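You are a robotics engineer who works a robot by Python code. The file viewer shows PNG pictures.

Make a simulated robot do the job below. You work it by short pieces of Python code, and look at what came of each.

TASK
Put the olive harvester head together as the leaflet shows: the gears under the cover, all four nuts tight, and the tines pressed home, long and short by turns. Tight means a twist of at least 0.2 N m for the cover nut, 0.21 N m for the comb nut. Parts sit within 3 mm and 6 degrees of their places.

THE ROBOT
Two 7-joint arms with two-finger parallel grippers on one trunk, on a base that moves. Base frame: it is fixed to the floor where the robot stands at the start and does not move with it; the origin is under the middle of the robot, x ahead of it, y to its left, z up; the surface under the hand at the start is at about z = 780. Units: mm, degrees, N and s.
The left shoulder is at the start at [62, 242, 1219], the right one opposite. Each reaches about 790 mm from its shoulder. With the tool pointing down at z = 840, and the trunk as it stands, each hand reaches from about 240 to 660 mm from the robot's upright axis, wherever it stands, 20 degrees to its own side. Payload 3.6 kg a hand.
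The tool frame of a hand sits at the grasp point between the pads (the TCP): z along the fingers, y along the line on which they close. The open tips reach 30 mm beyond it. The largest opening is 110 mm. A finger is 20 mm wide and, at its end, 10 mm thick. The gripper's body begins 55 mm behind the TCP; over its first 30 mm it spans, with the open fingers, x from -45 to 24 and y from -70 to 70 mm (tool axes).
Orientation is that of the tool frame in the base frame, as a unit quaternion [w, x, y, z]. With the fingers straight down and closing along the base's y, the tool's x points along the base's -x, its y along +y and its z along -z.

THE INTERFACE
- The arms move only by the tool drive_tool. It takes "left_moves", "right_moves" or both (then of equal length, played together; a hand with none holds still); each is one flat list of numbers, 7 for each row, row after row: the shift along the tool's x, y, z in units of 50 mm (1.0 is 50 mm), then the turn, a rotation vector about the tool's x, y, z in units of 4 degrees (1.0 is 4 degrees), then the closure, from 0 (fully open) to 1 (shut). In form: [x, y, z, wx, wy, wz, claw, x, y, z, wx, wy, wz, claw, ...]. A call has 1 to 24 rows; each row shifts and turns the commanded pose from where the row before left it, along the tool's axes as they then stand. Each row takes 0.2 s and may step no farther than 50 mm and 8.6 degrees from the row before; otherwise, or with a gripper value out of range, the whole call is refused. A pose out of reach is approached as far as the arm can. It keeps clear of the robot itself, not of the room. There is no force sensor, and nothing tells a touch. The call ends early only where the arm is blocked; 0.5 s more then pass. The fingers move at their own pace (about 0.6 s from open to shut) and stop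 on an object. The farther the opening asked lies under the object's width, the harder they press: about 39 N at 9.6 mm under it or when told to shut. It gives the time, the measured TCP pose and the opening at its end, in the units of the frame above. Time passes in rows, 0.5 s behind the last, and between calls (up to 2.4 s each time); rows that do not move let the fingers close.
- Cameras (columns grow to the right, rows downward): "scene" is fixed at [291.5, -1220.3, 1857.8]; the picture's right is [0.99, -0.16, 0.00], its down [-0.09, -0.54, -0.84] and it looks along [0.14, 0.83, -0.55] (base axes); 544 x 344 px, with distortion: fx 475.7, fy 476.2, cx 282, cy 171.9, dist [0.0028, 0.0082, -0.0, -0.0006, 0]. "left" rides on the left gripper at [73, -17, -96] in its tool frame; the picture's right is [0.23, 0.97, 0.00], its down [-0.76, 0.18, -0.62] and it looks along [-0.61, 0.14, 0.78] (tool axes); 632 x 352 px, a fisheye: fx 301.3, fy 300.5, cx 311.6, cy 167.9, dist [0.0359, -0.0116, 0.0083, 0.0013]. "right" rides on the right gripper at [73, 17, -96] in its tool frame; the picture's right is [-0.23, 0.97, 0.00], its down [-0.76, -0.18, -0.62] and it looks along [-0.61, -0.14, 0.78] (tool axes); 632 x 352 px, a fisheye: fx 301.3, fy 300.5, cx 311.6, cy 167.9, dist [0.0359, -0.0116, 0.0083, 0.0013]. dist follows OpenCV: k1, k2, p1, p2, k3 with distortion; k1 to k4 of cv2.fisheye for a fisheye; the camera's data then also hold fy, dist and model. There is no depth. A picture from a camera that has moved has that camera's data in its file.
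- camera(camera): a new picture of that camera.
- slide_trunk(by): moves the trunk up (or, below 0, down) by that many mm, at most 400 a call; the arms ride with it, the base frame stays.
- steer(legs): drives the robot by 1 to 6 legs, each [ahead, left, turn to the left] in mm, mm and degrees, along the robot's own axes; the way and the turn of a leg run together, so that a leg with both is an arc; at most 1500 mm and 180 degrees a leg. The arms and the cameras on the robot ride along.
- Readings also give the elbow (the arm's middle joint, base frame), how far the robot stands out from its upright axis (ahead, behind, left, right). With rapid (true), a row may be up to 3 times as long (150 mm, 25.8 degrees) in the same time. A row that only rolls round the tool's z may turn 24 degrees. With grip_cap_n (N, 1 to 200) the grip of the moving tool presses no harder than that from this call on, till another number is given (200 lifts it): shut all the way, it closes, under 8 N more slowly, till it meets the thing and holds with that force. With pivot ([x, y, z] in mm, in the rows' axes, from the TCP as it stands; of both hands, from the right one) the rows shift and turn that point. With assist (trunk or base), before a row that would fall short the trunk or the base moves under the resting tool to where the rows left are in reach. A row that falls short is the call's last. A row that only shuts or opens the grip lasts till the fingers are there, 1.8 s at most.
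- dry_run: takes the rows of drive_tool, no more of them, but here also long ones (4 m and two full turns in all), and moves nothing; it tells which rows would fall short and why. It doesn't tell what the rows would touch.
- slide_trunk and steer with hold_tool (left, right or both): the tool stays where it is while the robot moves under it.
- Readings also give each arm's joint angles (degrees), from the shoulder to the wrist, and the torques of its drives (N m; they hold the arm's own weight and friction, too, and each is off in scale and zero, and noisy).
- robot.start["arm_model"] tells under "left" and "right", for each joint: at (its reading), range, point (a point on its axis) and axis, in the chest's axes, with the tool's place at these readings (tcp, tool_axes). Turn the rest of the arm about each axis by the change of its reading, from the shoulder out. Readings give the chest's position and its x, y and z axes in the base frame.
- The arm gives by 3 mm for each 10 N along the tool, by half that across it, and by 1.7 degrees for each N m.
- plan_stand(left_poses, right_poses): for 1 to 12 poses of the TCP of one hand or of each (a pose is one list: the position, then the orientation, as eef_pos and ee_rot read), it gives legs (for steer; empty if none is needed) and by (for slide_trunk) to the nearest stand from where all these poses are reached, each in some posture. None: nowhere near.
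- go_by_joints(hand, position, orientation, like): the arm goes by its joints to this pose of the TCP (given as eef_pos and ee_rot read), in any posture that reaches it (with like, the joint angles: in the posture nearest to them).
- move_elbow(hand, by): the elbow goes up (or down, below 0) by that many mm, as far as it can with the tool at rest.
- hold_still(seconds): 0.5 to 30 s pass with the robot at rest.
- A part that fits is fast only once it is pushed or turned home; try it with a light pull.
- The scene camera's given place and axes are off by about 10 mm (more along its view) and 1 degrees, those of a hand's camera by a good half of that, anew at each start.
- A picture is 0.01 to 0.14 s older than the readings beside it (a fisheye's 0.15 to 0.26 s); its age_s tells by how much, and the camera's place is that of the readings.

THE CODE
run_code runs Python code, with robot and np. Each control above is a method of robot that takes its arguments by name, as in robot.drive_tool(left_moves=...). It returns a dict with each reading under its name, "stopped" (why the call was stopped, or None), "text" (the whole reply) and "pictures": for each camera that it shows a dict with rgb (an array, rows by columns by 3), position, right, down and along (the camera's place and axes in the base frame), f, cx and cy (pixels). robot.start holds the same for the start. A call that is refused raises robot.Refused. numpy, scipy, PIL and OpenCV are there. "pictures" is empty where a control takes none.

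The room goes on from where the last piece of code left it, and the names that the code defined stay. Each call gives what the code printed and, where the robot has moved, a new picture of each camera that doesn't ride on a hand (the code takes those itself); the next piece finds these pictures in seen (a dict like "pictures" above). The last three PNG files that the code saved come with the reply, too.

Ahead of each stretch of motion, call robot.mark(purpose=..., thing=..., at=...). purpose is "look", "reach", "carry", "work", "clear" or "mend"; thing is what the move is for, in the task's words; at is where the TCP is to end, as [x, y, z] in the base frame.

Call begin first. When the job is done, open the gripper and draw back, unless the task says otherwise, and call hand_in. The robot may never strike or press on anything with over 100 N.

Request:
begin()

```text
The code runs in /workdir/runs/start0.
t: 0.0
left_eef_pos: [351.7, 448.1, 1150.6]
left_ee_rot: [0.001, 0.0, 1.0, 0.001]
left_grip_width: 110.0
left_joint angles: [66.2, 85.2, -34.0, 114.2, 161.9, -151.8, 92.9]
left_joint torques: [6.47, 5.82, 6.21, -0.78, 0.0, -0.15, -0.14]
left_elbow: [108.7, 550.8, 1219.9]
right_eef_pos: [347.6, 6.8, 1124.5]
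right_ee_rot: [0.0, -0.001, 1.0, -0.001]
right_grip_width: 110.1
right_joint angles: [123.2, 12.4, -97.7, 110.6, 142.6, -95.6, 123.1]
right_joint torques: [16.2, 0.88, 6.73, -1.88, 0.04, 0.19, 0.13]
right_elbow: [340.5, -281.7, 1352.8]
trunk travel left (down, up): [-335.0, 428.0]
robot x, y, heading: [0.8, -4.5, 0.2]
stands out: [421.0, 270.0, 617.0, 338.0]
chest position: [42.9, 0.1, 1222.2]
chest axes: [[0.993, 0.0, -0.1184], [0.0, 1.0, -0.0002], [0.1184, 0.0002, 0.993]]
at 0 s; pictures: scene
```

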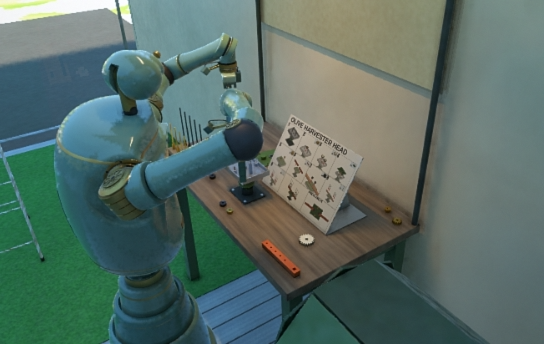

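```python
from PIL import Image
import cv2, json
print(robot.start.keys())
for k,v in robot.start.items():
    if k not in ('pictures','text'): print(k, v)
def save(p,name,s=2):
    im=Image.fromarray(p['rgb']); im=im.resize((im.width*s,im.height*s),Image.LANCZOS); im.save(name)
P={}
for c in ['scene','left','right']:
    r=robot.camera(camera=c); P[c]=r['pictures'][c]
    print(c,{k:v for k,v in P[c].items() if k!='rgb'})
save(P['scene'],'s.png',3);save(P['left'],'l.png');save(P['right'],'r.png')
```

```text
dict_keys(['stopped', 'text', 't', 'left_eef_pos', 'left_ee_rot', 'left_grip_width', 'left_joint angles', 'left_joint torques', 'left_elbow', 'right_eef_pos', 'right_ee_rot', 'right_grip_width', 'right_joint angles', 'right_joint torques', 'right_elbow', 'trunk travel left (down, up)', 'robot x, y, heading', 'stands out', 'chest position', 'chest axes', 'pictures', 'arm_model'])
stopped None
t 0.0
left_eef_pos [351.7, 448.1, 1150.6]
left_ee_rot [0.001, 0.0, 1.0, 0.001]
left_grip_width 110.0
left_joint angles [66.2, 85.2, -34.0, 114.2, 161.9, -151.8, 92.9]
left_joint torques [6.47, 5.82, 6.21, -0.78, 0.0, -0.15, -0.14]
left_elbow [108.7, 550.8, 1219.9]
right_eef_pos [347.6, 6.8, 1124.5]
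right_ee_rot [0.0, -0.001, 1.0, -0.001]
right_grip_width 110.1
right_joint angles [123.2, 12.4, -97.7, 110.6, 142.6, -95.6, 123.1]
right_joint torques [16.2, 0.88, 6.73, -1.88, 0.04, 0.19, 0.13]
right_elbow [340.5, -281.7, 1352.8]
trunk travel left (down, up) [-335.0, 428.0]
robot x, y, heading [0.8, -4.5, 0.2]
stands out [421.0, 270.0, 617.0, 338.0]
chest position [42.9, 0.1, 1222.2]
chest axes [[0.993, 0.0, -0.1184], [0.0, 1.0, -0.0002], [0.1184, 0.0002, 0.993]]
arm_model {'left': {'at': [66.21, 85.2, -33.97, 114.16, 161.95, -151.84, 92.94], 'range': [[-66.0, 170.0], [-23.0, 147.0], [-147.0, 147.0], [2.0, 144.0], [-164.0, 164.0], [-164.0, 164.0], [-172.0, 172.0]], 'point': [[19.4, 173.4, 0.3], [19.4, 241.5, 0.3], [26.6, 334.7, -2.9], [68.0, 551.0, 5.4], [148.1, 535.4, 57.1], [292.8, 447.2, 155.3], [299.3, 447.2, 100.7]], 'axis': [[0.0, -1.0, -0.0002], [0.403, -0.0002, 0.9152], [-0.0766, -0.9965, 0.0335], [0.5311, -0.0693, -0.8445], [-0.7385, 0.4507, -0.5015], [-0.9181, 0.0436, 0.394], [-0.1188, -0.0016, 0.9929]], 'slides': [False, False, False, False, False, False, False], 'tcp': [315.3, 447.5, -33.4], 'tool_axes': [[-0.9929, 0.0, -0.1188], [-0.0002, 1.0, 0.0016], [0.1188, 0.0016, -0.9929]]}, 'right': {'at': [123.17, 12.41, -97.72, 110.57, 142.63, -95.62, 123.13], 'range': [[-66.0, 170.0], [-23.0, 147.0], [-147.0, 147.0], [2.0, 144.0], [-164.0, 164.0], [-164.0, 164.0], [-172.0, 172.0]], 'point': [[19.5, -173.9, 0.2], [19.5, -242.0, 0.2], [96.0, -262.1, 50.2], [281.8, -280.8, 167.1], [301.9, -186.3, 164.8], [291.9, 5.9, 128.8], [298.5, 5.9, 74.2]], 'axis': [[0.0, -1.0, -0.0002], [0.5475, 0.0002, -0.8368], [0.8173, -0.2151, 0.5346], [-0.5183, 0.1311, 0.8451], [-0.0514, 0.9816, -0.1838], [0.7796, 0.4737, -0.4096], [0.1196, 0.0005, -0.9928]], 'slides': [False, False, False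, False, False, False, False], 'tcp': [314.6, 6.0, -59.8], 'tool_axes': [[-0.9928, -0.0002, -0.1196], [-0.0002, 1.0, 0.0005], [0.1196, 0.0005, -0.9928]]}}
scene {'position': array([  291.5, -1220.3,  1857.8]), 'right': array([ 0.9866, -0.1631,  0.    ]), 'down': array([-0.0891, -0.5392, -0.8374]), 'along': array([ 0.1366,  0.8262, -0.5466]), 'f': 475.7, 'cx': 282.0, 'cy': 171.9, 'fy': 476.2, 'dist': array([ 0.0028,  0.0082, -0.    , -0.0006,  0.    ]), 'model': 'radial', 'age_s': 0.059}
left {'position': array([ 279.1,  429.9, 1246.2]), 'right': array([-2.273e-01,  9.738e-01,  8.000e-04]), 'down': array([0.7615, 0.1773, 0.6235]), 'along': array([ 0.607 ,  0.1422, -0.7818]), 'f': 301.3, 'cx': 311.6, 'cy': 167.9, 'fy': 300.5, 'dist': array([ 0.0359, -0.0116,  0.0083,  0.0013]), 'model': 'fisheye', 'age_s': 0.165}
right {'position': array([ 276.1,   21.6, 1218.9]), 'right': array([ 0.225 ,  0.9744, -0.0012]), 'down': array([ 0.7626, -0.1753,  0.6226]), 'along': array([ 0.6064, -0.141 , -0.7825]), 'f': 301.3, 'cx': 311.6, 'cy': 167.9, 'fy': 300.5, 'dist': array([ 0.0359, -0.0116,  0.0083,  0.0013]), 'model': 'fisheye', 'age_s': 0.224}
at 0 s; pictures: s.png, l.png, r.png
```

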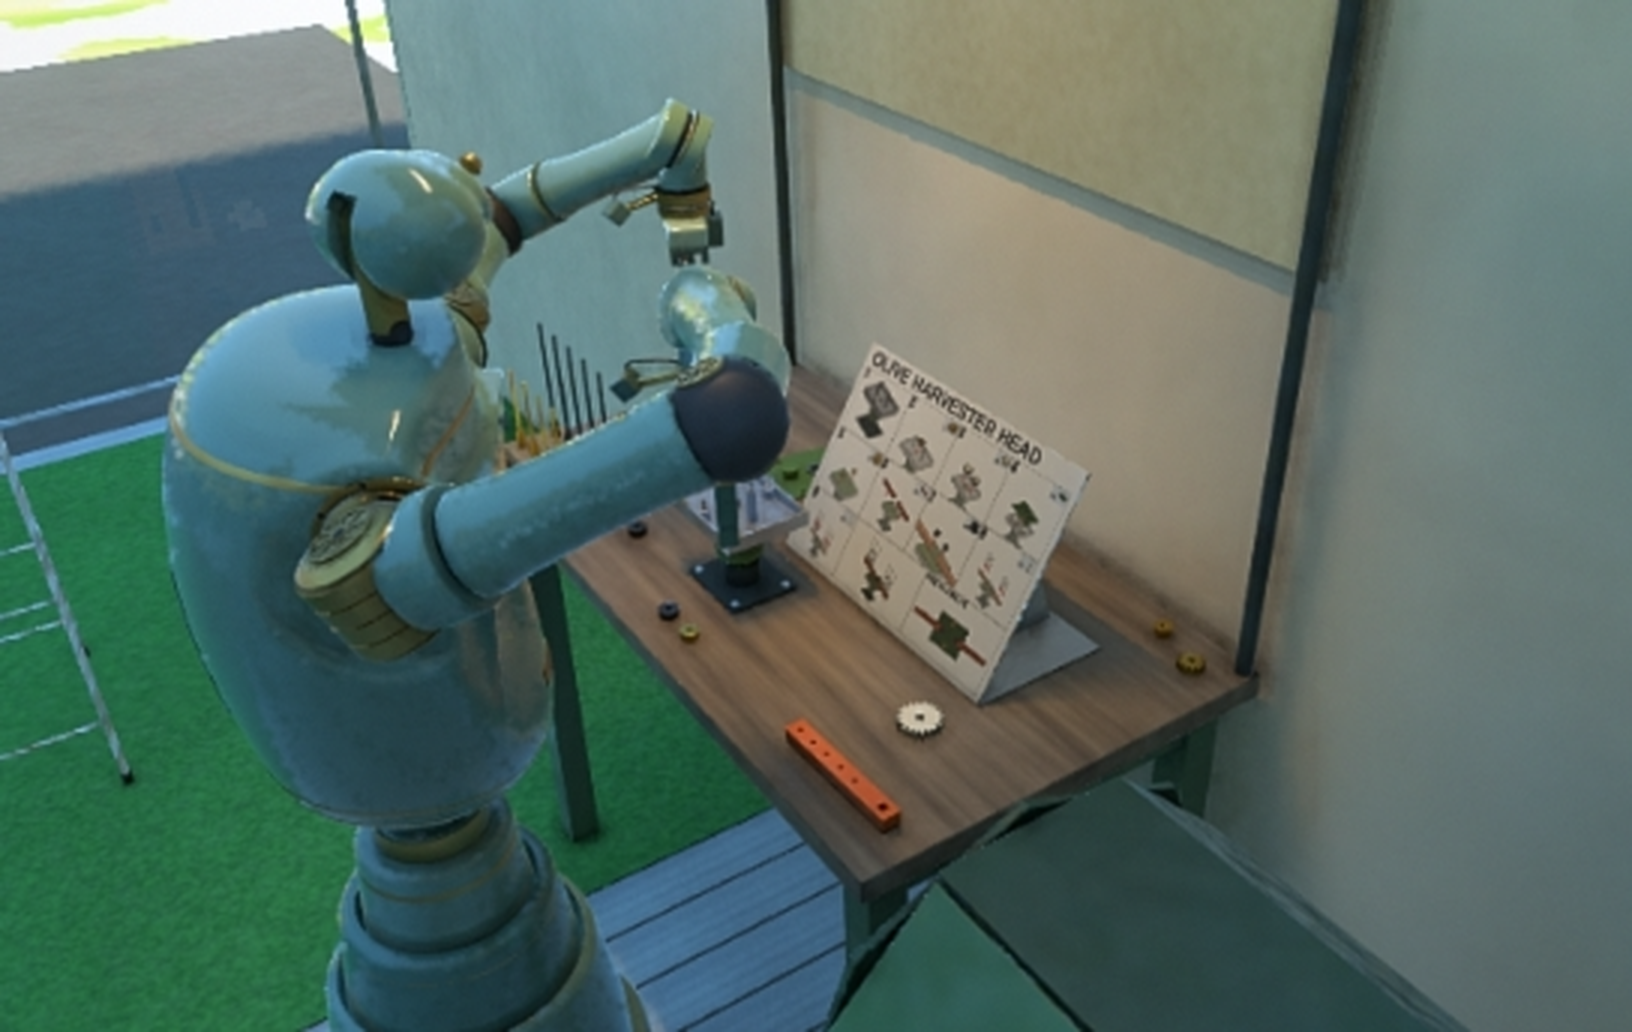

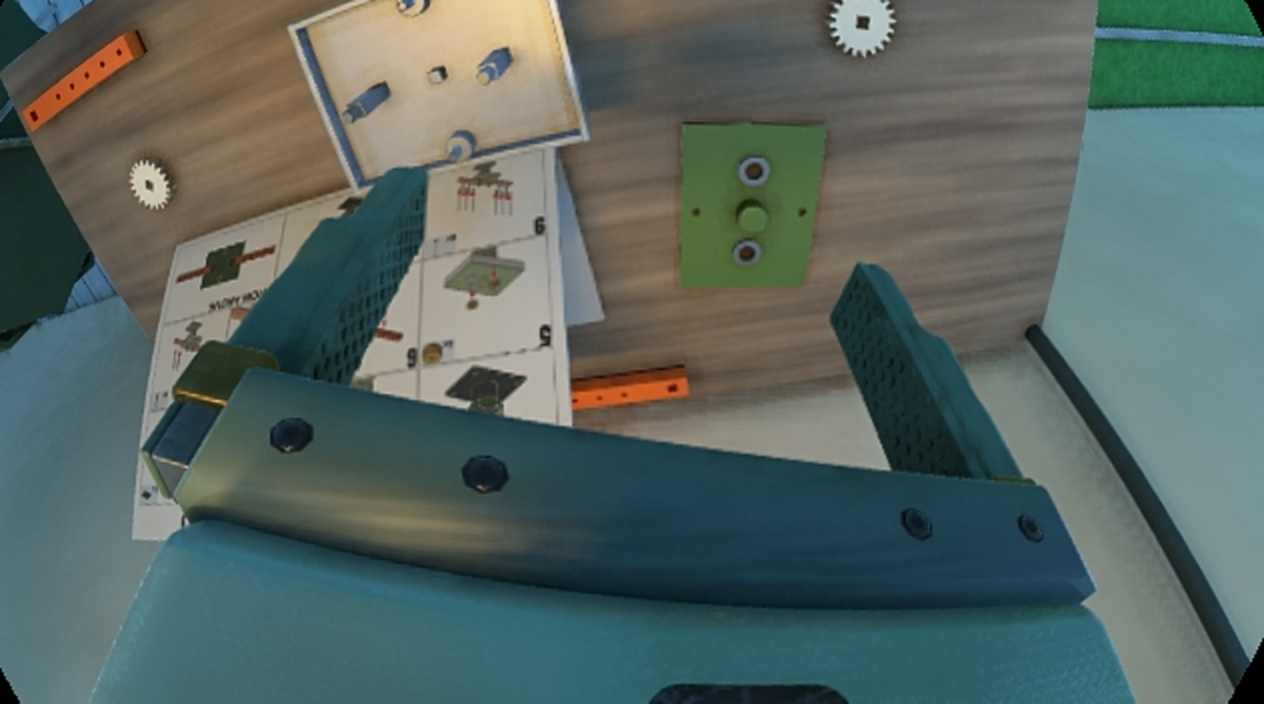

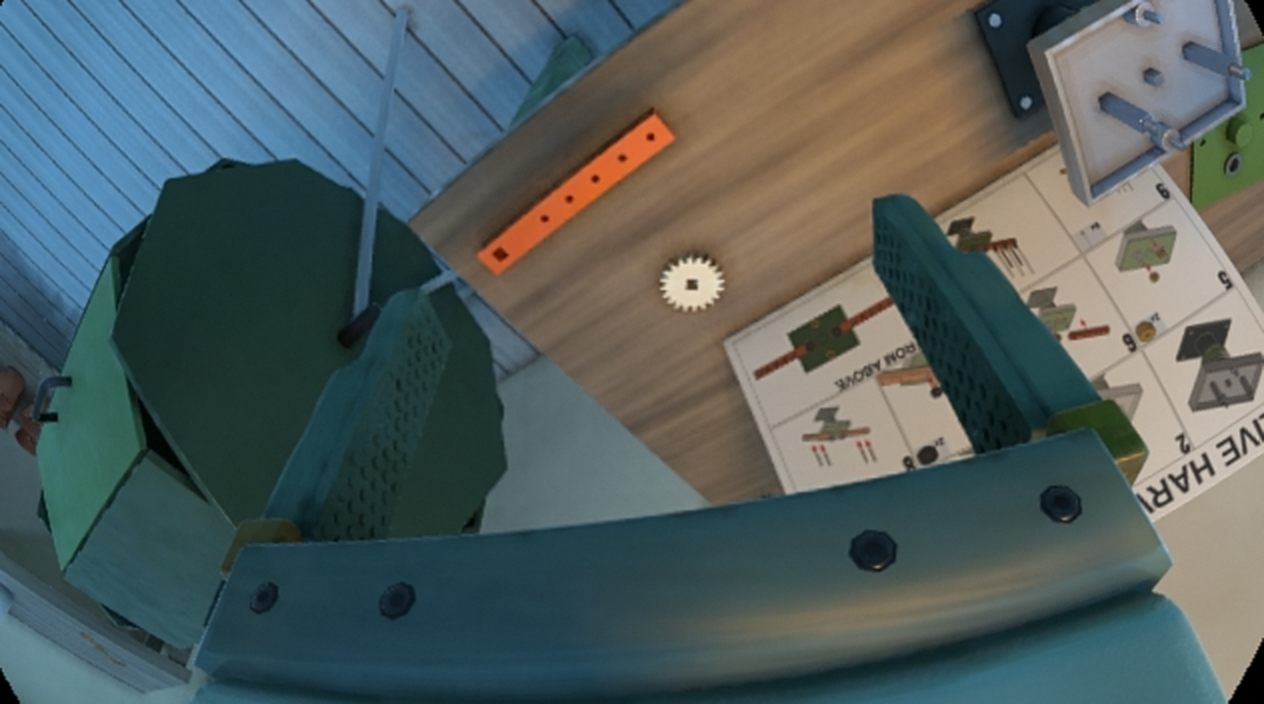

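```python
from scipy.spatial.transform import Rotation as Rot
import pickle, os
def Rcam(p): return np.array([p['right'],p['down'],p['along']],float).T
def ray(p,u,v):
    K=np.array([[p['f'],0,p['cx']],[0,p['fy'],p['cy']],[0,0,1.]])
    if p['model']=='fisheye':
        xd=(u-p['cx'])/p['f']; yd=(v-p['cy'])/p['fy']; rd=np.hypot(xd,yd); th=rd; k=p['dist']
        for i in range(20):
            f=th*(1+k[0]*th**2+k[1]*th**4+k[2]*th**6+k[3]*th**8)-rd
            df=1+3*k[0]*th**2+5*k[1]*th**4+7*k[2]*th**6+9*k[3]*th**8
            th-=f/df
        d=np.array([xd/max(rd,1e-9)*np.sin(th),yd/max(rd,1e-9)*np.sin(th),np.cos(th)])
    else:
        q=cv2.undistortPoints(np.array([[[u,v]]],float),K,np.array(p['dist'],float))[0,0]
        d=np.array([q[0],q[1],1.]); d/=np.linalg.norm(d)
    return Rcam(p)@d
def onz(p,u,v,z):
    d=ray(p,u,v); o=np.array(p['position']); return o+d*(z-o[2])/d[2]
def proj(p,X):
    X=np.asarray(X,float); sh=X.shape[:-1]; X=X.reshape(-1,3)
    c=(X-np.array(p['position']))@Rcam(p)
    if p['model']=='fisheye':
        r=np.hypot(c[:,0],c[:,1]); th=np.arctan2(r,c[:,2]); k=p['dist']
        rd=th*(1+k[0]*th**2+k[1]*th**4+k[2]*th**6+k[3]*th**8)
        u=p['cx']+p['f']*rd*c[:,0]/np.maximum(r,1e-9); v=p['cy']+p['fy']*rd*c[:,1]/np.maximum(r,1e-9)
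    else:
        x=c[:,0]/c[:,2]; y=c[:,1]/c[:,2]; k=p['dist']; r2=x*x+y*y
        f=1+k[0]*r2+k[1]*r2**2+k[4]*r2**3
        u=p['cx']+p['f']*(x*f+2*k[2]*x*y+k[3]*(r2+2*x*x)); v=p['cy']+p['fy']*(y*f+k[2]*(r2+2*y*y)+2*k[3]*x*y)
    return np.stack([u,v],-1).reshape(*sh,2)
def tri(obs):
    A=np.zeros((3,3));b=np.zeros(3);L=[]
    for p,u,v in obs:
        d=ray(p,u,v);o=np.array(p['position']);M=np.eye(3)-np.outer(d,d);A+=M;b+=M@o;L.append((M,o))
    X=np.linalg.solve(A,b); return X,[round(float(np.linalg.norm(M@(X-o))),2) for M,o in L]
def crop(p,box,name,s=6,grid=10):
    from PIL import ImageDraw
    im=Image.fromarray(p['rgb']).crop(box); im=im.resize((im.width*s,im.height*s),Image.BICUBIC)
    if grid:
        d=ImageDraw.Draw(im)
        for u in range((box[0]//grid+1)*grid,box[2],grid):
            x=(u+.5-box[0])*s; d.line([x,0,x,6],fill=(255,255,0)); d.text((x+2,6),str(u),fill=(255,255,0))
        for v in range((box[1]//grid+1)*grid,box[3],grid):
            y=(v+.5-box[1])*s; d.line([0,y,6,y],fill=(255,255,0)); d.text((8,y-5),str(v),fill=(255,255,0))
    im.save(name)
np.set_printoptions(precision=2,suppress=True)
S=P['scene']
for n,(u,v) in dict(gear=(919,718),barA=(797,728),barB=(890,815),nutk=(668,610),nuty=(688,632),nutk2=(637,529),y1=(1163,628),y2=(1190,662),base=(745,582),tblc=(862,885),tblc2=(1255,677),tbl3=(790,362),leafL=(787,542),leafR=(978,702),cover=(793,472)).items():
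    print(n,onz(S,u/3-.33,v/3-.33,780))
print('gear',tri([(S,919/3-.33,718/3-.33),(P['left'],150/2,185/2),(P['right'],692/2,284/2)]))
print('gear2',onz(P['left'],863/2,22/2,790))
print('cover',onz(P['left'],752/2,212/2,790))
print('bar2',onz(P['left'],673/2,388/2,790),onz(P['left'],575/2,398/2,790))
print('motor',tri([(P['left'],437/2,75/2),(P['right'],1153/2,76/2)]))
crop(S,(250,105,375,245),'a.png',8)
crop(S,(150,90,280,220),'b.png',8)
```

```text
gear [573.42 -17.   780.  ]
barA [434.38 -11.14 780.  ]
barB [ 512.24 -161.53  780.  ]
nutk [304.19 234.2  780.  ]
nuty [325.77 185.09 780.  ]
nutk2 [273.42 425.25 780.  ]
y1 [904.83  97.43 780.  ]
y2 [913.71  28.71 780.  ]
base [405.81 278.26 780.  ]
tblc [ 466.86 -251.28  780.  ]
tblc2 [979.21 -10.45 780.  ]
tbl3 [544.11 886.19 780.  ]
leafL [471.09 360.6  780.  ]
leafR [646.2   -0.95 780.  ]
cover [502.89 538.53 780.  ]
gear (array([574.81,   4.76, 767.44]), [5.9, 9.43, 10.95])
gear2 [296.7  620.05 790.  ]
cover [476.85 588.94 790.  ]
bar2 [689.65 579.48 790.  ] [727.34 482.3  790.  ]
motor (array([385.3 , 343.13, 903.  ]), [3.47, 3.47])
at 0 s; pictures: a.png, b.png
```

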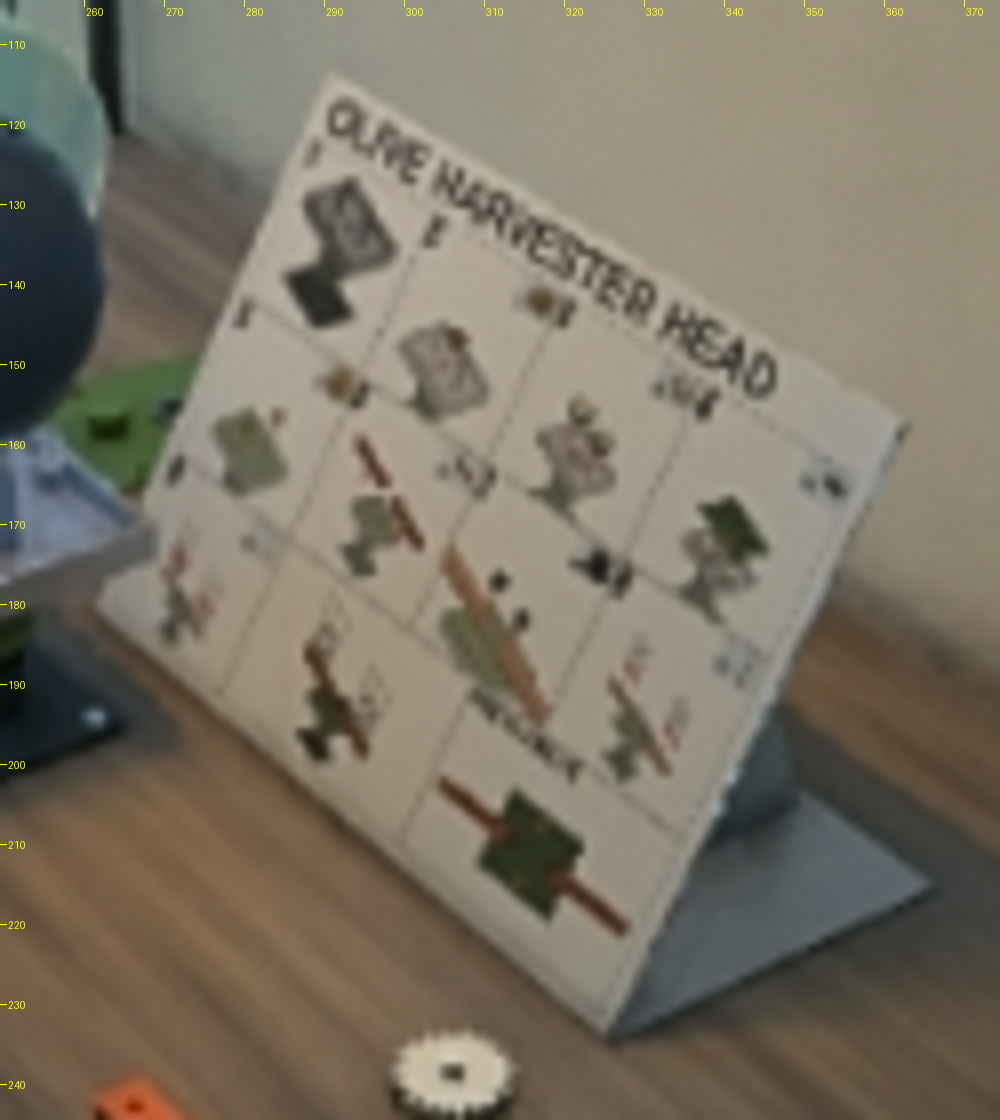

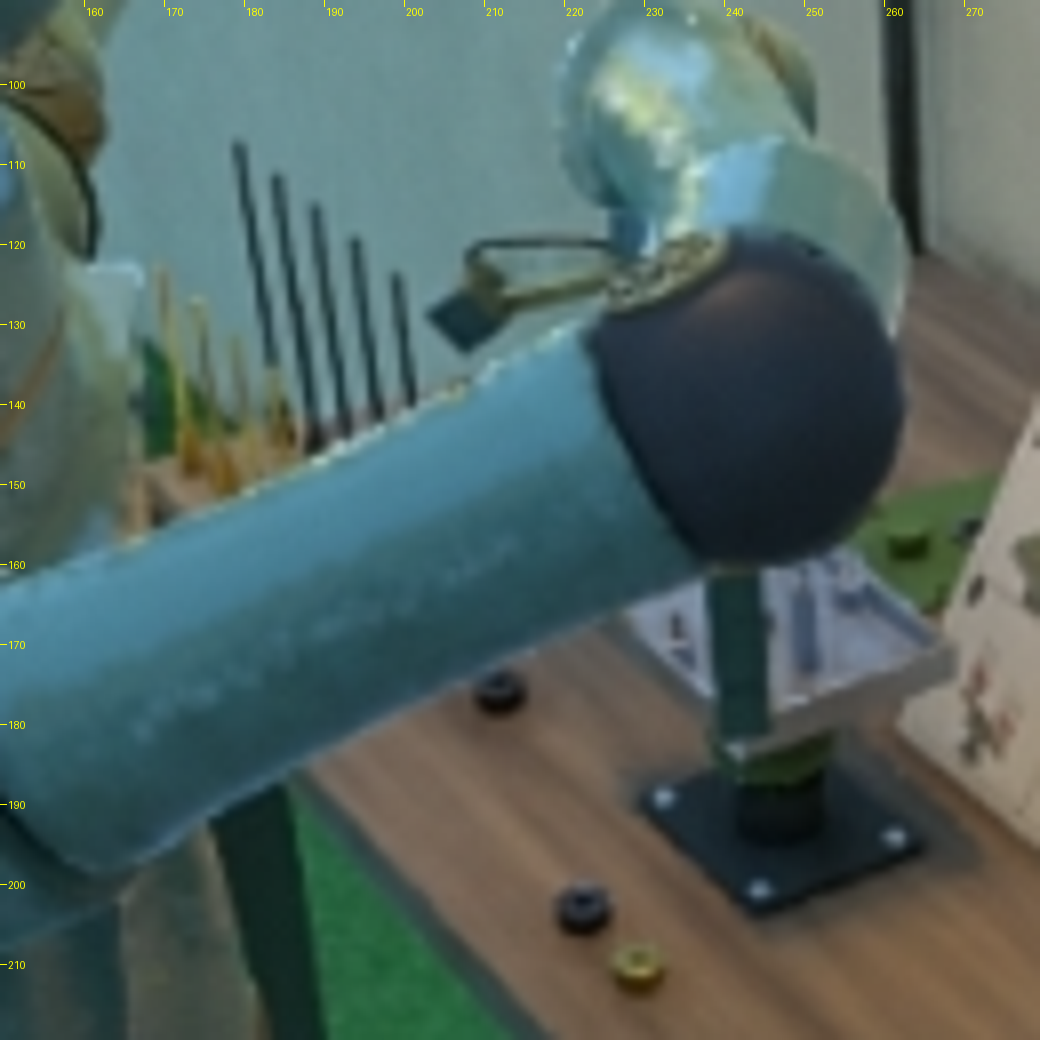

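```python
L0,R0=P['left'],P['right']
print(tri([(S,325.5,234.5),(R0,362,171),(L0,88,122)]))
print(tri([(R0,362,171),(L0,88,122)]))
print(tri([(S,261,180),(L0,278,74)]))
print(tri([(S,362.5,157.5),(L0,66,269)]))
# scene PnP w/ rectangle
from scipy.optimize import least_squares
def rect(x):
    o=x[:3];yaw,tilt,w,h=x[3:]
    e1=np.array([np.sin(yaw),-np.cos(yaw),0]);n=np.array([np.cos(yaw),np.sin(yaw),0]);e2=n*np.sin(tilt)+np.array([0,0,1])*np.cos(tilt)
    return np.array([o,o+e1*w,o+e1*w+e2*h,o+e2*h]),e1,e2
def res(x):
    C,_,_=rect(x)
    return np.r_[(proj(S,C)-np.array([[261,180],[325.5,234.5],[362.5,157.5],[290.5,113.5]])).ravel()*.5,(proj(L0,C[:3])-np.array([[278,74],[88,122],[66,269]])).ravel(),proj(R0,C[1])-[362,171]]
o=least_squares(res,[471,360,780,.45,.5,400,350]);print(o.x,o.fun);LF=o.x;C,e1,e2=rect(LF);print(C)
def warp(p,o,e1,e2,w,h,s):
    gx,gy=np.meshgrid(np.arange(int(w*s))/s,np.arange(int(h*s))/s)
    X=o+gx[...,None]*e1+gy[...,None]*e2
    uv=proj(p,X).astype(np.float32)
    return cv2.remap(p['rgb'],uv[...,0],uv[...,1],cv2.INTER_CUBIC)
for n,p in (('a',L0),('b',R0)):
    Image.fromarray(warp(p,C[3],e1,-e2,LF[5],LF[6],3)).save(n+'.png')
```

```text
(array([648.44,  22.78, 763.8 ]), [7.03, 13.7, 10.92])
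(array([628.83,  33.97, 788.83]), [6.66, 6.66])
(array([474.63, 415.8 , 745.23]), [1.58, 1.58])
(array([ 781.15,   78.93, 1029.69]), [3.06, 3.06])
[466.28 416.08 773.85   0.42   0.51 425.72 298.19] [-0.92 -2.87 -1.65 -2.31 -1.21 -1.53 -0.95 -2.53 -0.56  0.58  1.65  3.81
  0.85 -0.63 -3.7  -3.03]
[[ 466.28  416.08  773.85]
 [ 641.07   27.9   773.85]
 [ 773.33   87.45 1034.38]
 [ 598.54  475.63 1034.38]]
at 0 s; pictures: a.png, b.png
```

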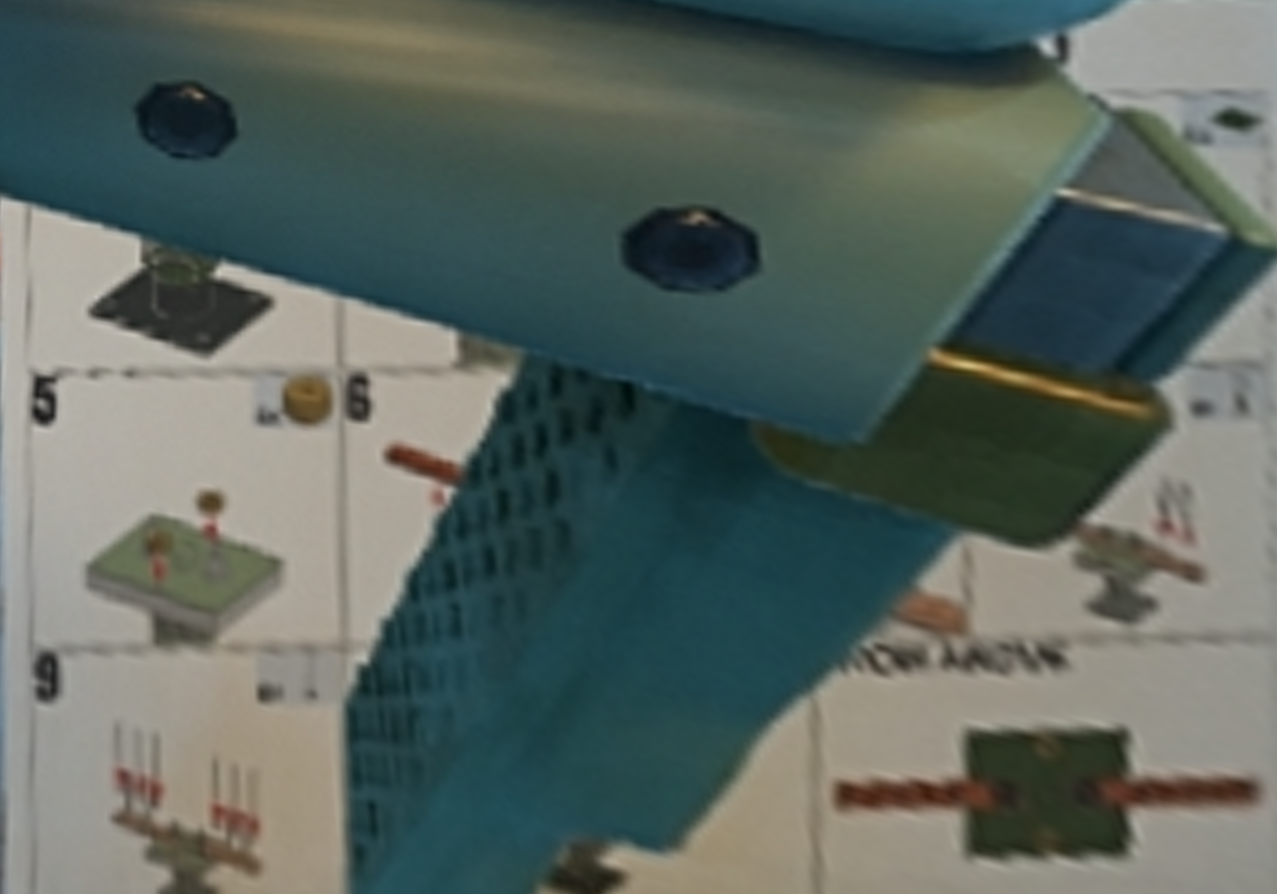

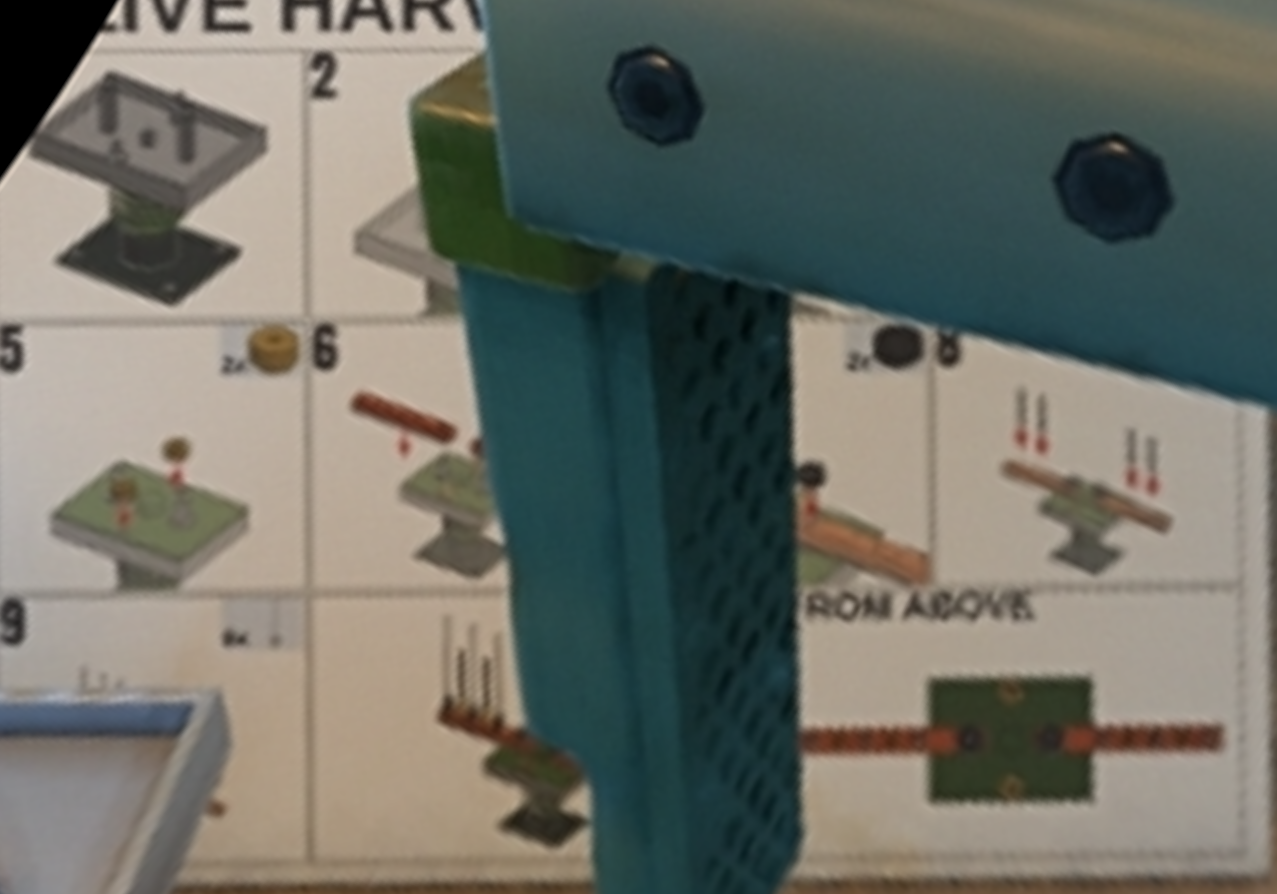

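```python
th=np.radians(24.5); A=np.array([np.cos(th),np.sin(th),0]); B=np.array([-np.sin(th),np.cos(th),0]); Z=np.array([0,0,1.])
def ab(X): return np.array([X@A,X@B,X[2]])
def W(a,b,z): return a*A+b*B+z*Z
def q2R(q): return Rot.from_quat([q[1],q[2],q[3],q[0]]).as_matrix()
def R2q(R):
    x,y,z,w=Rot.from_matrix(R).as_quat(); return [w,x,y,z]
RD=np.array([[-1,0,0],[0,1,0],[0,0,-1.]])
def Rz(d): return Rot.from_euler('z',d,degrees=True).as_matrix()
def down(yaw,pitch=0,roll=0):
    # pitch>0: fingers lean forward (away from the camera side)
    return Rz(yaw)@Rot.from_euler('y',-pitch,degrees=True).as_matrix()@Rot.from_euler('x',roll,degrees=True).as_matrix()@RD
def pose(X,R): return [float(v) for v in X]+[float(v) for v in R2q(R)]
print(onz(S,188,146,810),onz(S,173,149,810),onz(S,166,150,800))
for nm,kw in dict(pin=dict(right_poses=[pose([913,50,810],down(25))]),pin20=dict(right_poses=[pose([913,50,810],down(25,20))]),
   bar2=dict(left_poses=[pose([720,510,810],down(25))]),hous=dict(left_poses=[pose([385,343,940],down(25))],right_poses=[pose([385,343,940],down(25))]),
   both=dict(right_poses=[pose([913,50,810],down(25)),pose([385,343,940],down(25))])).items():
    r=robot.plan_stand(**kw); print(nm,r['text'])
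from PIL import ImageDraw
im=Image.fromarray(S['rgb']).resize((544*3,344*3),Image.BICUBIC);d=ImageDraw.Draw(im)
t=np.linspace(0,2*np.pi,60)
for z,r,c in ((780,200,'red'),(900,200,'yellow'),(1100,200,'white'),(600,150,'cyan'),(400,200,'magenta'),(1219,242,'blue')):
    uv=(proj(S,np.c_[r*np.cos(t),r*np.sin(t),z+0*t])+.5)*3; d.line([tuple(q) for q in uv],fill=c)
im.save('a.png')
```

```text
[179.8  636.05 810.  ] [115.51 620.3  810.  ] [ 83.87 634.06 800.  ]
pin legs: [[225.0, 75.0, 0.0], [0.0, 0.0, 30.0]]
by: -100.0
pin20 legs: [[225.0, 75.0, 0.0], [0.0, 0.0, 30.0]]
by: -100.0
bar2 legs: [[150.0, 150.0, 0.0], [0.0, 0.0, -15.0]]
by: -100.0
hous legs: [[75.0, 225.0, 0.0]]
by: 0.0
both legs: [[225.0, 75.0, 0.0], [0.0, 0.0, 30.0]]
by: -100.0
at 0 s; pictures: scene, a.png
```

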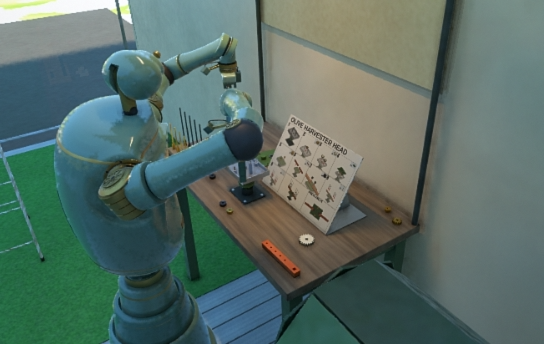

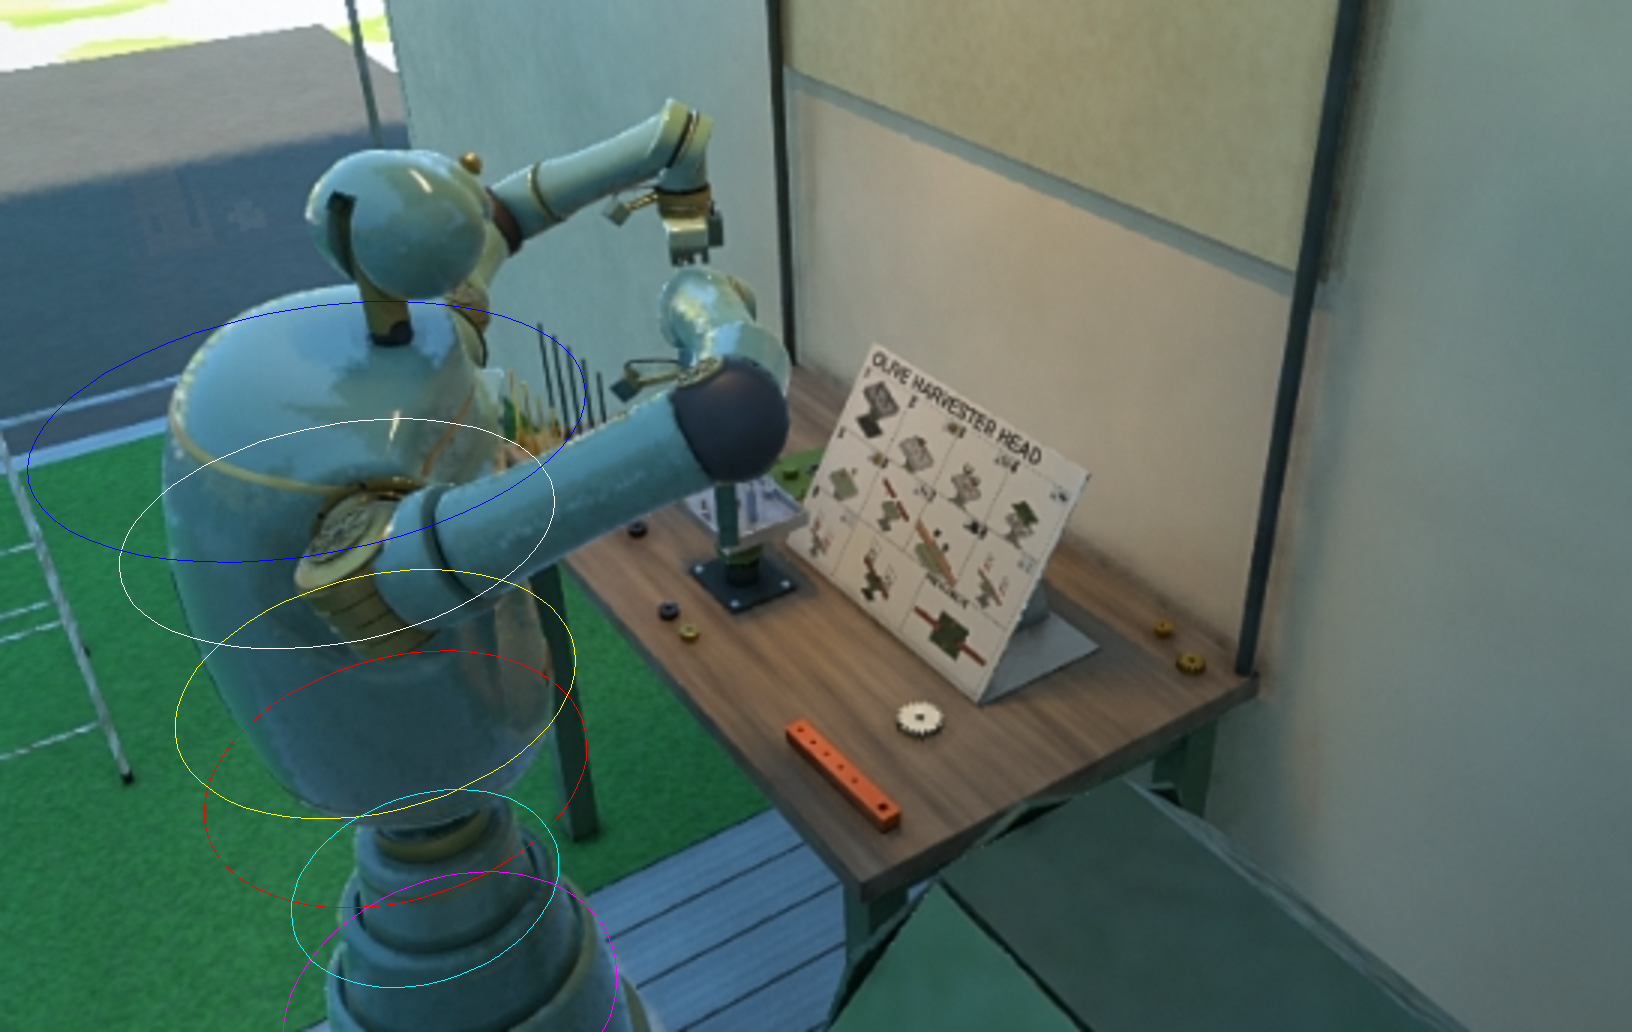

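```python
ST=dict(robot.start)
def cur(h): return np.array(ST[h+'_eef_pos'],float),q2R(ST[h+'_ee_rot'])
def row(X0,R0,X1,R1,c):
    return list(R0.T@(X1-X0)/50)+list(np.degrees(Rot.from_matrix(R0.T@R1).as_rotvec())/4)+[c]
X0,R0_=cur('right')
for x in (600,650,700,750,800,850,900):
    r=robot.dry_run(right_moves=[float(v) for v in row(X0,R0_,np.array([x,-242,810.]),down(0),0)])
    print(x,r['text'])
print(r.keys())
```

```text
600 every row is in reach
650 right hand would fall short: row 1 (row 1: the arm is stretched; short by 32.0 mm and 0.0 degrees; the last pose is in reach with the trunk moved by -150.0 mm; with assist the robot looks for a place from which the rows are in reach)
700 right hand would fall short: row 1 (row 1: the arm is stretched; short by 92.0 mm and 0.0 degrees; the last pose is in reach with the trunk moved by -250.0 mm; with assist the robot looks for a place from which the rows are in reach)
750 right hand would fall short: row 1 (row 1: the arm is stretched; short by 150.0 mm and 0.0 degrees; the last pose is in reach with the trunk moved by -250.0 mm; with assist the robot looks for a place from which the rows are in reach)
800 right hand would fall short: row 1 (row 1: the arm is stretched; short by 204.0 mm and 0.0 degrees; no clear posture reaches the last pose from here; it does with the base 100.0 mm ahead and 0.0 to the left and the trunk moved by -300.0; with assist the robot looks for a place from which the rows are in reach)
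850 right hand would fall short: row 1 (row 1: the arm is stretched; short by 257.0 mm and 0.0 degrees; no clear posture reaches the last pose from here; it does with the base 200.0 mm ahead and 0.0 to the left and the trunk moved by -150.0; with assist the robot looks for a place from which the rows are in reach)
900 right hand would fall short: row 1 (row 1: the arm is stretched; short by 310.0 mm and 0.0 degrees; no clear posture reaches the last pose from here; it does with the base 200.0 mm ahead and 0.0 to the left and the trunk moved by -300.0; with assist the robot looks for a place from which the rows are in reach)
dict_keys(['stopped', 'text', 'right hand would fall short', 'pictures'])
at 0 s; pictures: scene
```

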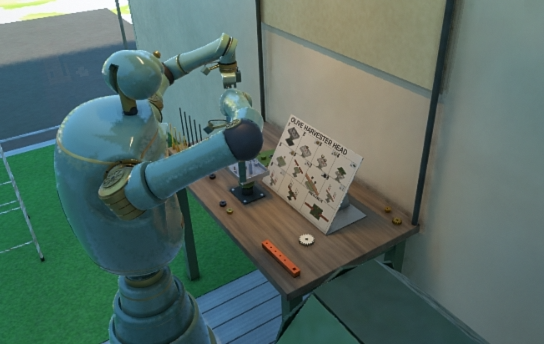

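```python
o=np.array(S['position'])
def sil(u,v):
    d=ray(S,u/3-.33,v/3-.33); t=-(o[:2]@d[:2])/(d[:2]@d[:2]); X=o+t*d; return X,np.hypot(*X[:2])
for uv in [(500,400),(520,520),(545,620),(552,690),(545,745),(520,785),(505,800),(520,825),(560,870),(590,910),(620,970),(650,1020),(165,480),(185,630),(240,750),(300,805),(357,830),(345,900),(328,980)]:
    print(uv,*sil(*uv))
print('leg',ab(onz(S,193,278,0)))
for n,(u,v) in dict(e1=(565,560),e2=(700,705),c=(862,885),c2=(1255,677),c3=(790,362),c4=(500,470)).items(): print(n,ab(onz(S,u/3-.33,v/3-.33,770)))
for uv in [(410,220),(688,2),(705,500)]: print('R',ab(onz(R0,uv[0]/2,uv[1]/2,775)))
for uv in [(1097,2),(1045,325),(5,75),(120,5),(600,425),(950,355)]: print('L',ab(onz(L0,uv[0]/2,uv[1]/2,775)))
crop(S,(90,200,240,344),'a.png',7)
crop(L0,(130,0,310,110),'b.png',7)
crop(R0,(480,0,632,120),'c.png',7)
```

```text
(500, 400) [ 161.16   16.98 1207.46] 162.04851859084073
(520, 520) [ 163.04   16.93 1070.76] 163.91368550655028
(545, 620) [173.34  16.56 943.94] 174.1300327985597
(552, 690) [170.03  16.7  848.68] 170.8495147114068
(545, 745) [153.69  17.12 770.87] 154.6375459155618
(520, 785) [119.51  16.62 715.88] 120.66061300608712
(505, 800) [100.39  15.52 696.65] 101.58063631145518
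(520, 825) [111.99  16.26 654.4 ] 113.1684115341359
(560, 870) [148.87  17.16 572.81] 149.85205810192315
(590, 910) [177.12  16.38 499.02] 177.87517007940966
(620, 970) [203.76  14.48 385.53] 204.274737172895
(650, 1020) [234.    10.93 285.43] 234.25597403767873
(165, 480) [-132.23  -47.79 1186.95] 140.6049884381271
(185, 630) [-151.42  -57.69 1028.27] 162.03960454680083
(240, 750) [-138.37  -50.86  868.46] 147.42583545453422
(300, 805) [-102.33  -33.97  769.66] 107.82373362905405
(357, 830) [-57.02 -16.51 707.5 ] 59.3666403050441
(345, 900) [-85.91 -27.18 613.  ] 90.10698661284417
(328, 980) [-123.03  -43.33  503.74] 130.44133504319308
leg [377.26 538.5    0.  ]
e1 [317.84 274.04 770.  ]
e2 [324.33 -84.2  770.  ]
c [ 325.83 -414.75  770.  ]
c2 [ 897.18 -408.01  770.  ]
c3 [872.85 597.57 770.  ]
c4 [335.66 539.9  770.  ]
R [ 329.12 -377.61  775.  ]
R [330.09 -91.97 775.  ]
R [ 810.2  -389.01  775.  ]
L [517.52 678.33 775.  ]
L [881.59 684.24 775.  ]
L [ 329.92 -363.2   775.  ]
L [ 342.79 -162.27  775.  ]
L [923.7  149.95 775.  ]
L [901.05 558.6  775.  ]
at 0 s; pictures: a.png, b.png, c.png
```

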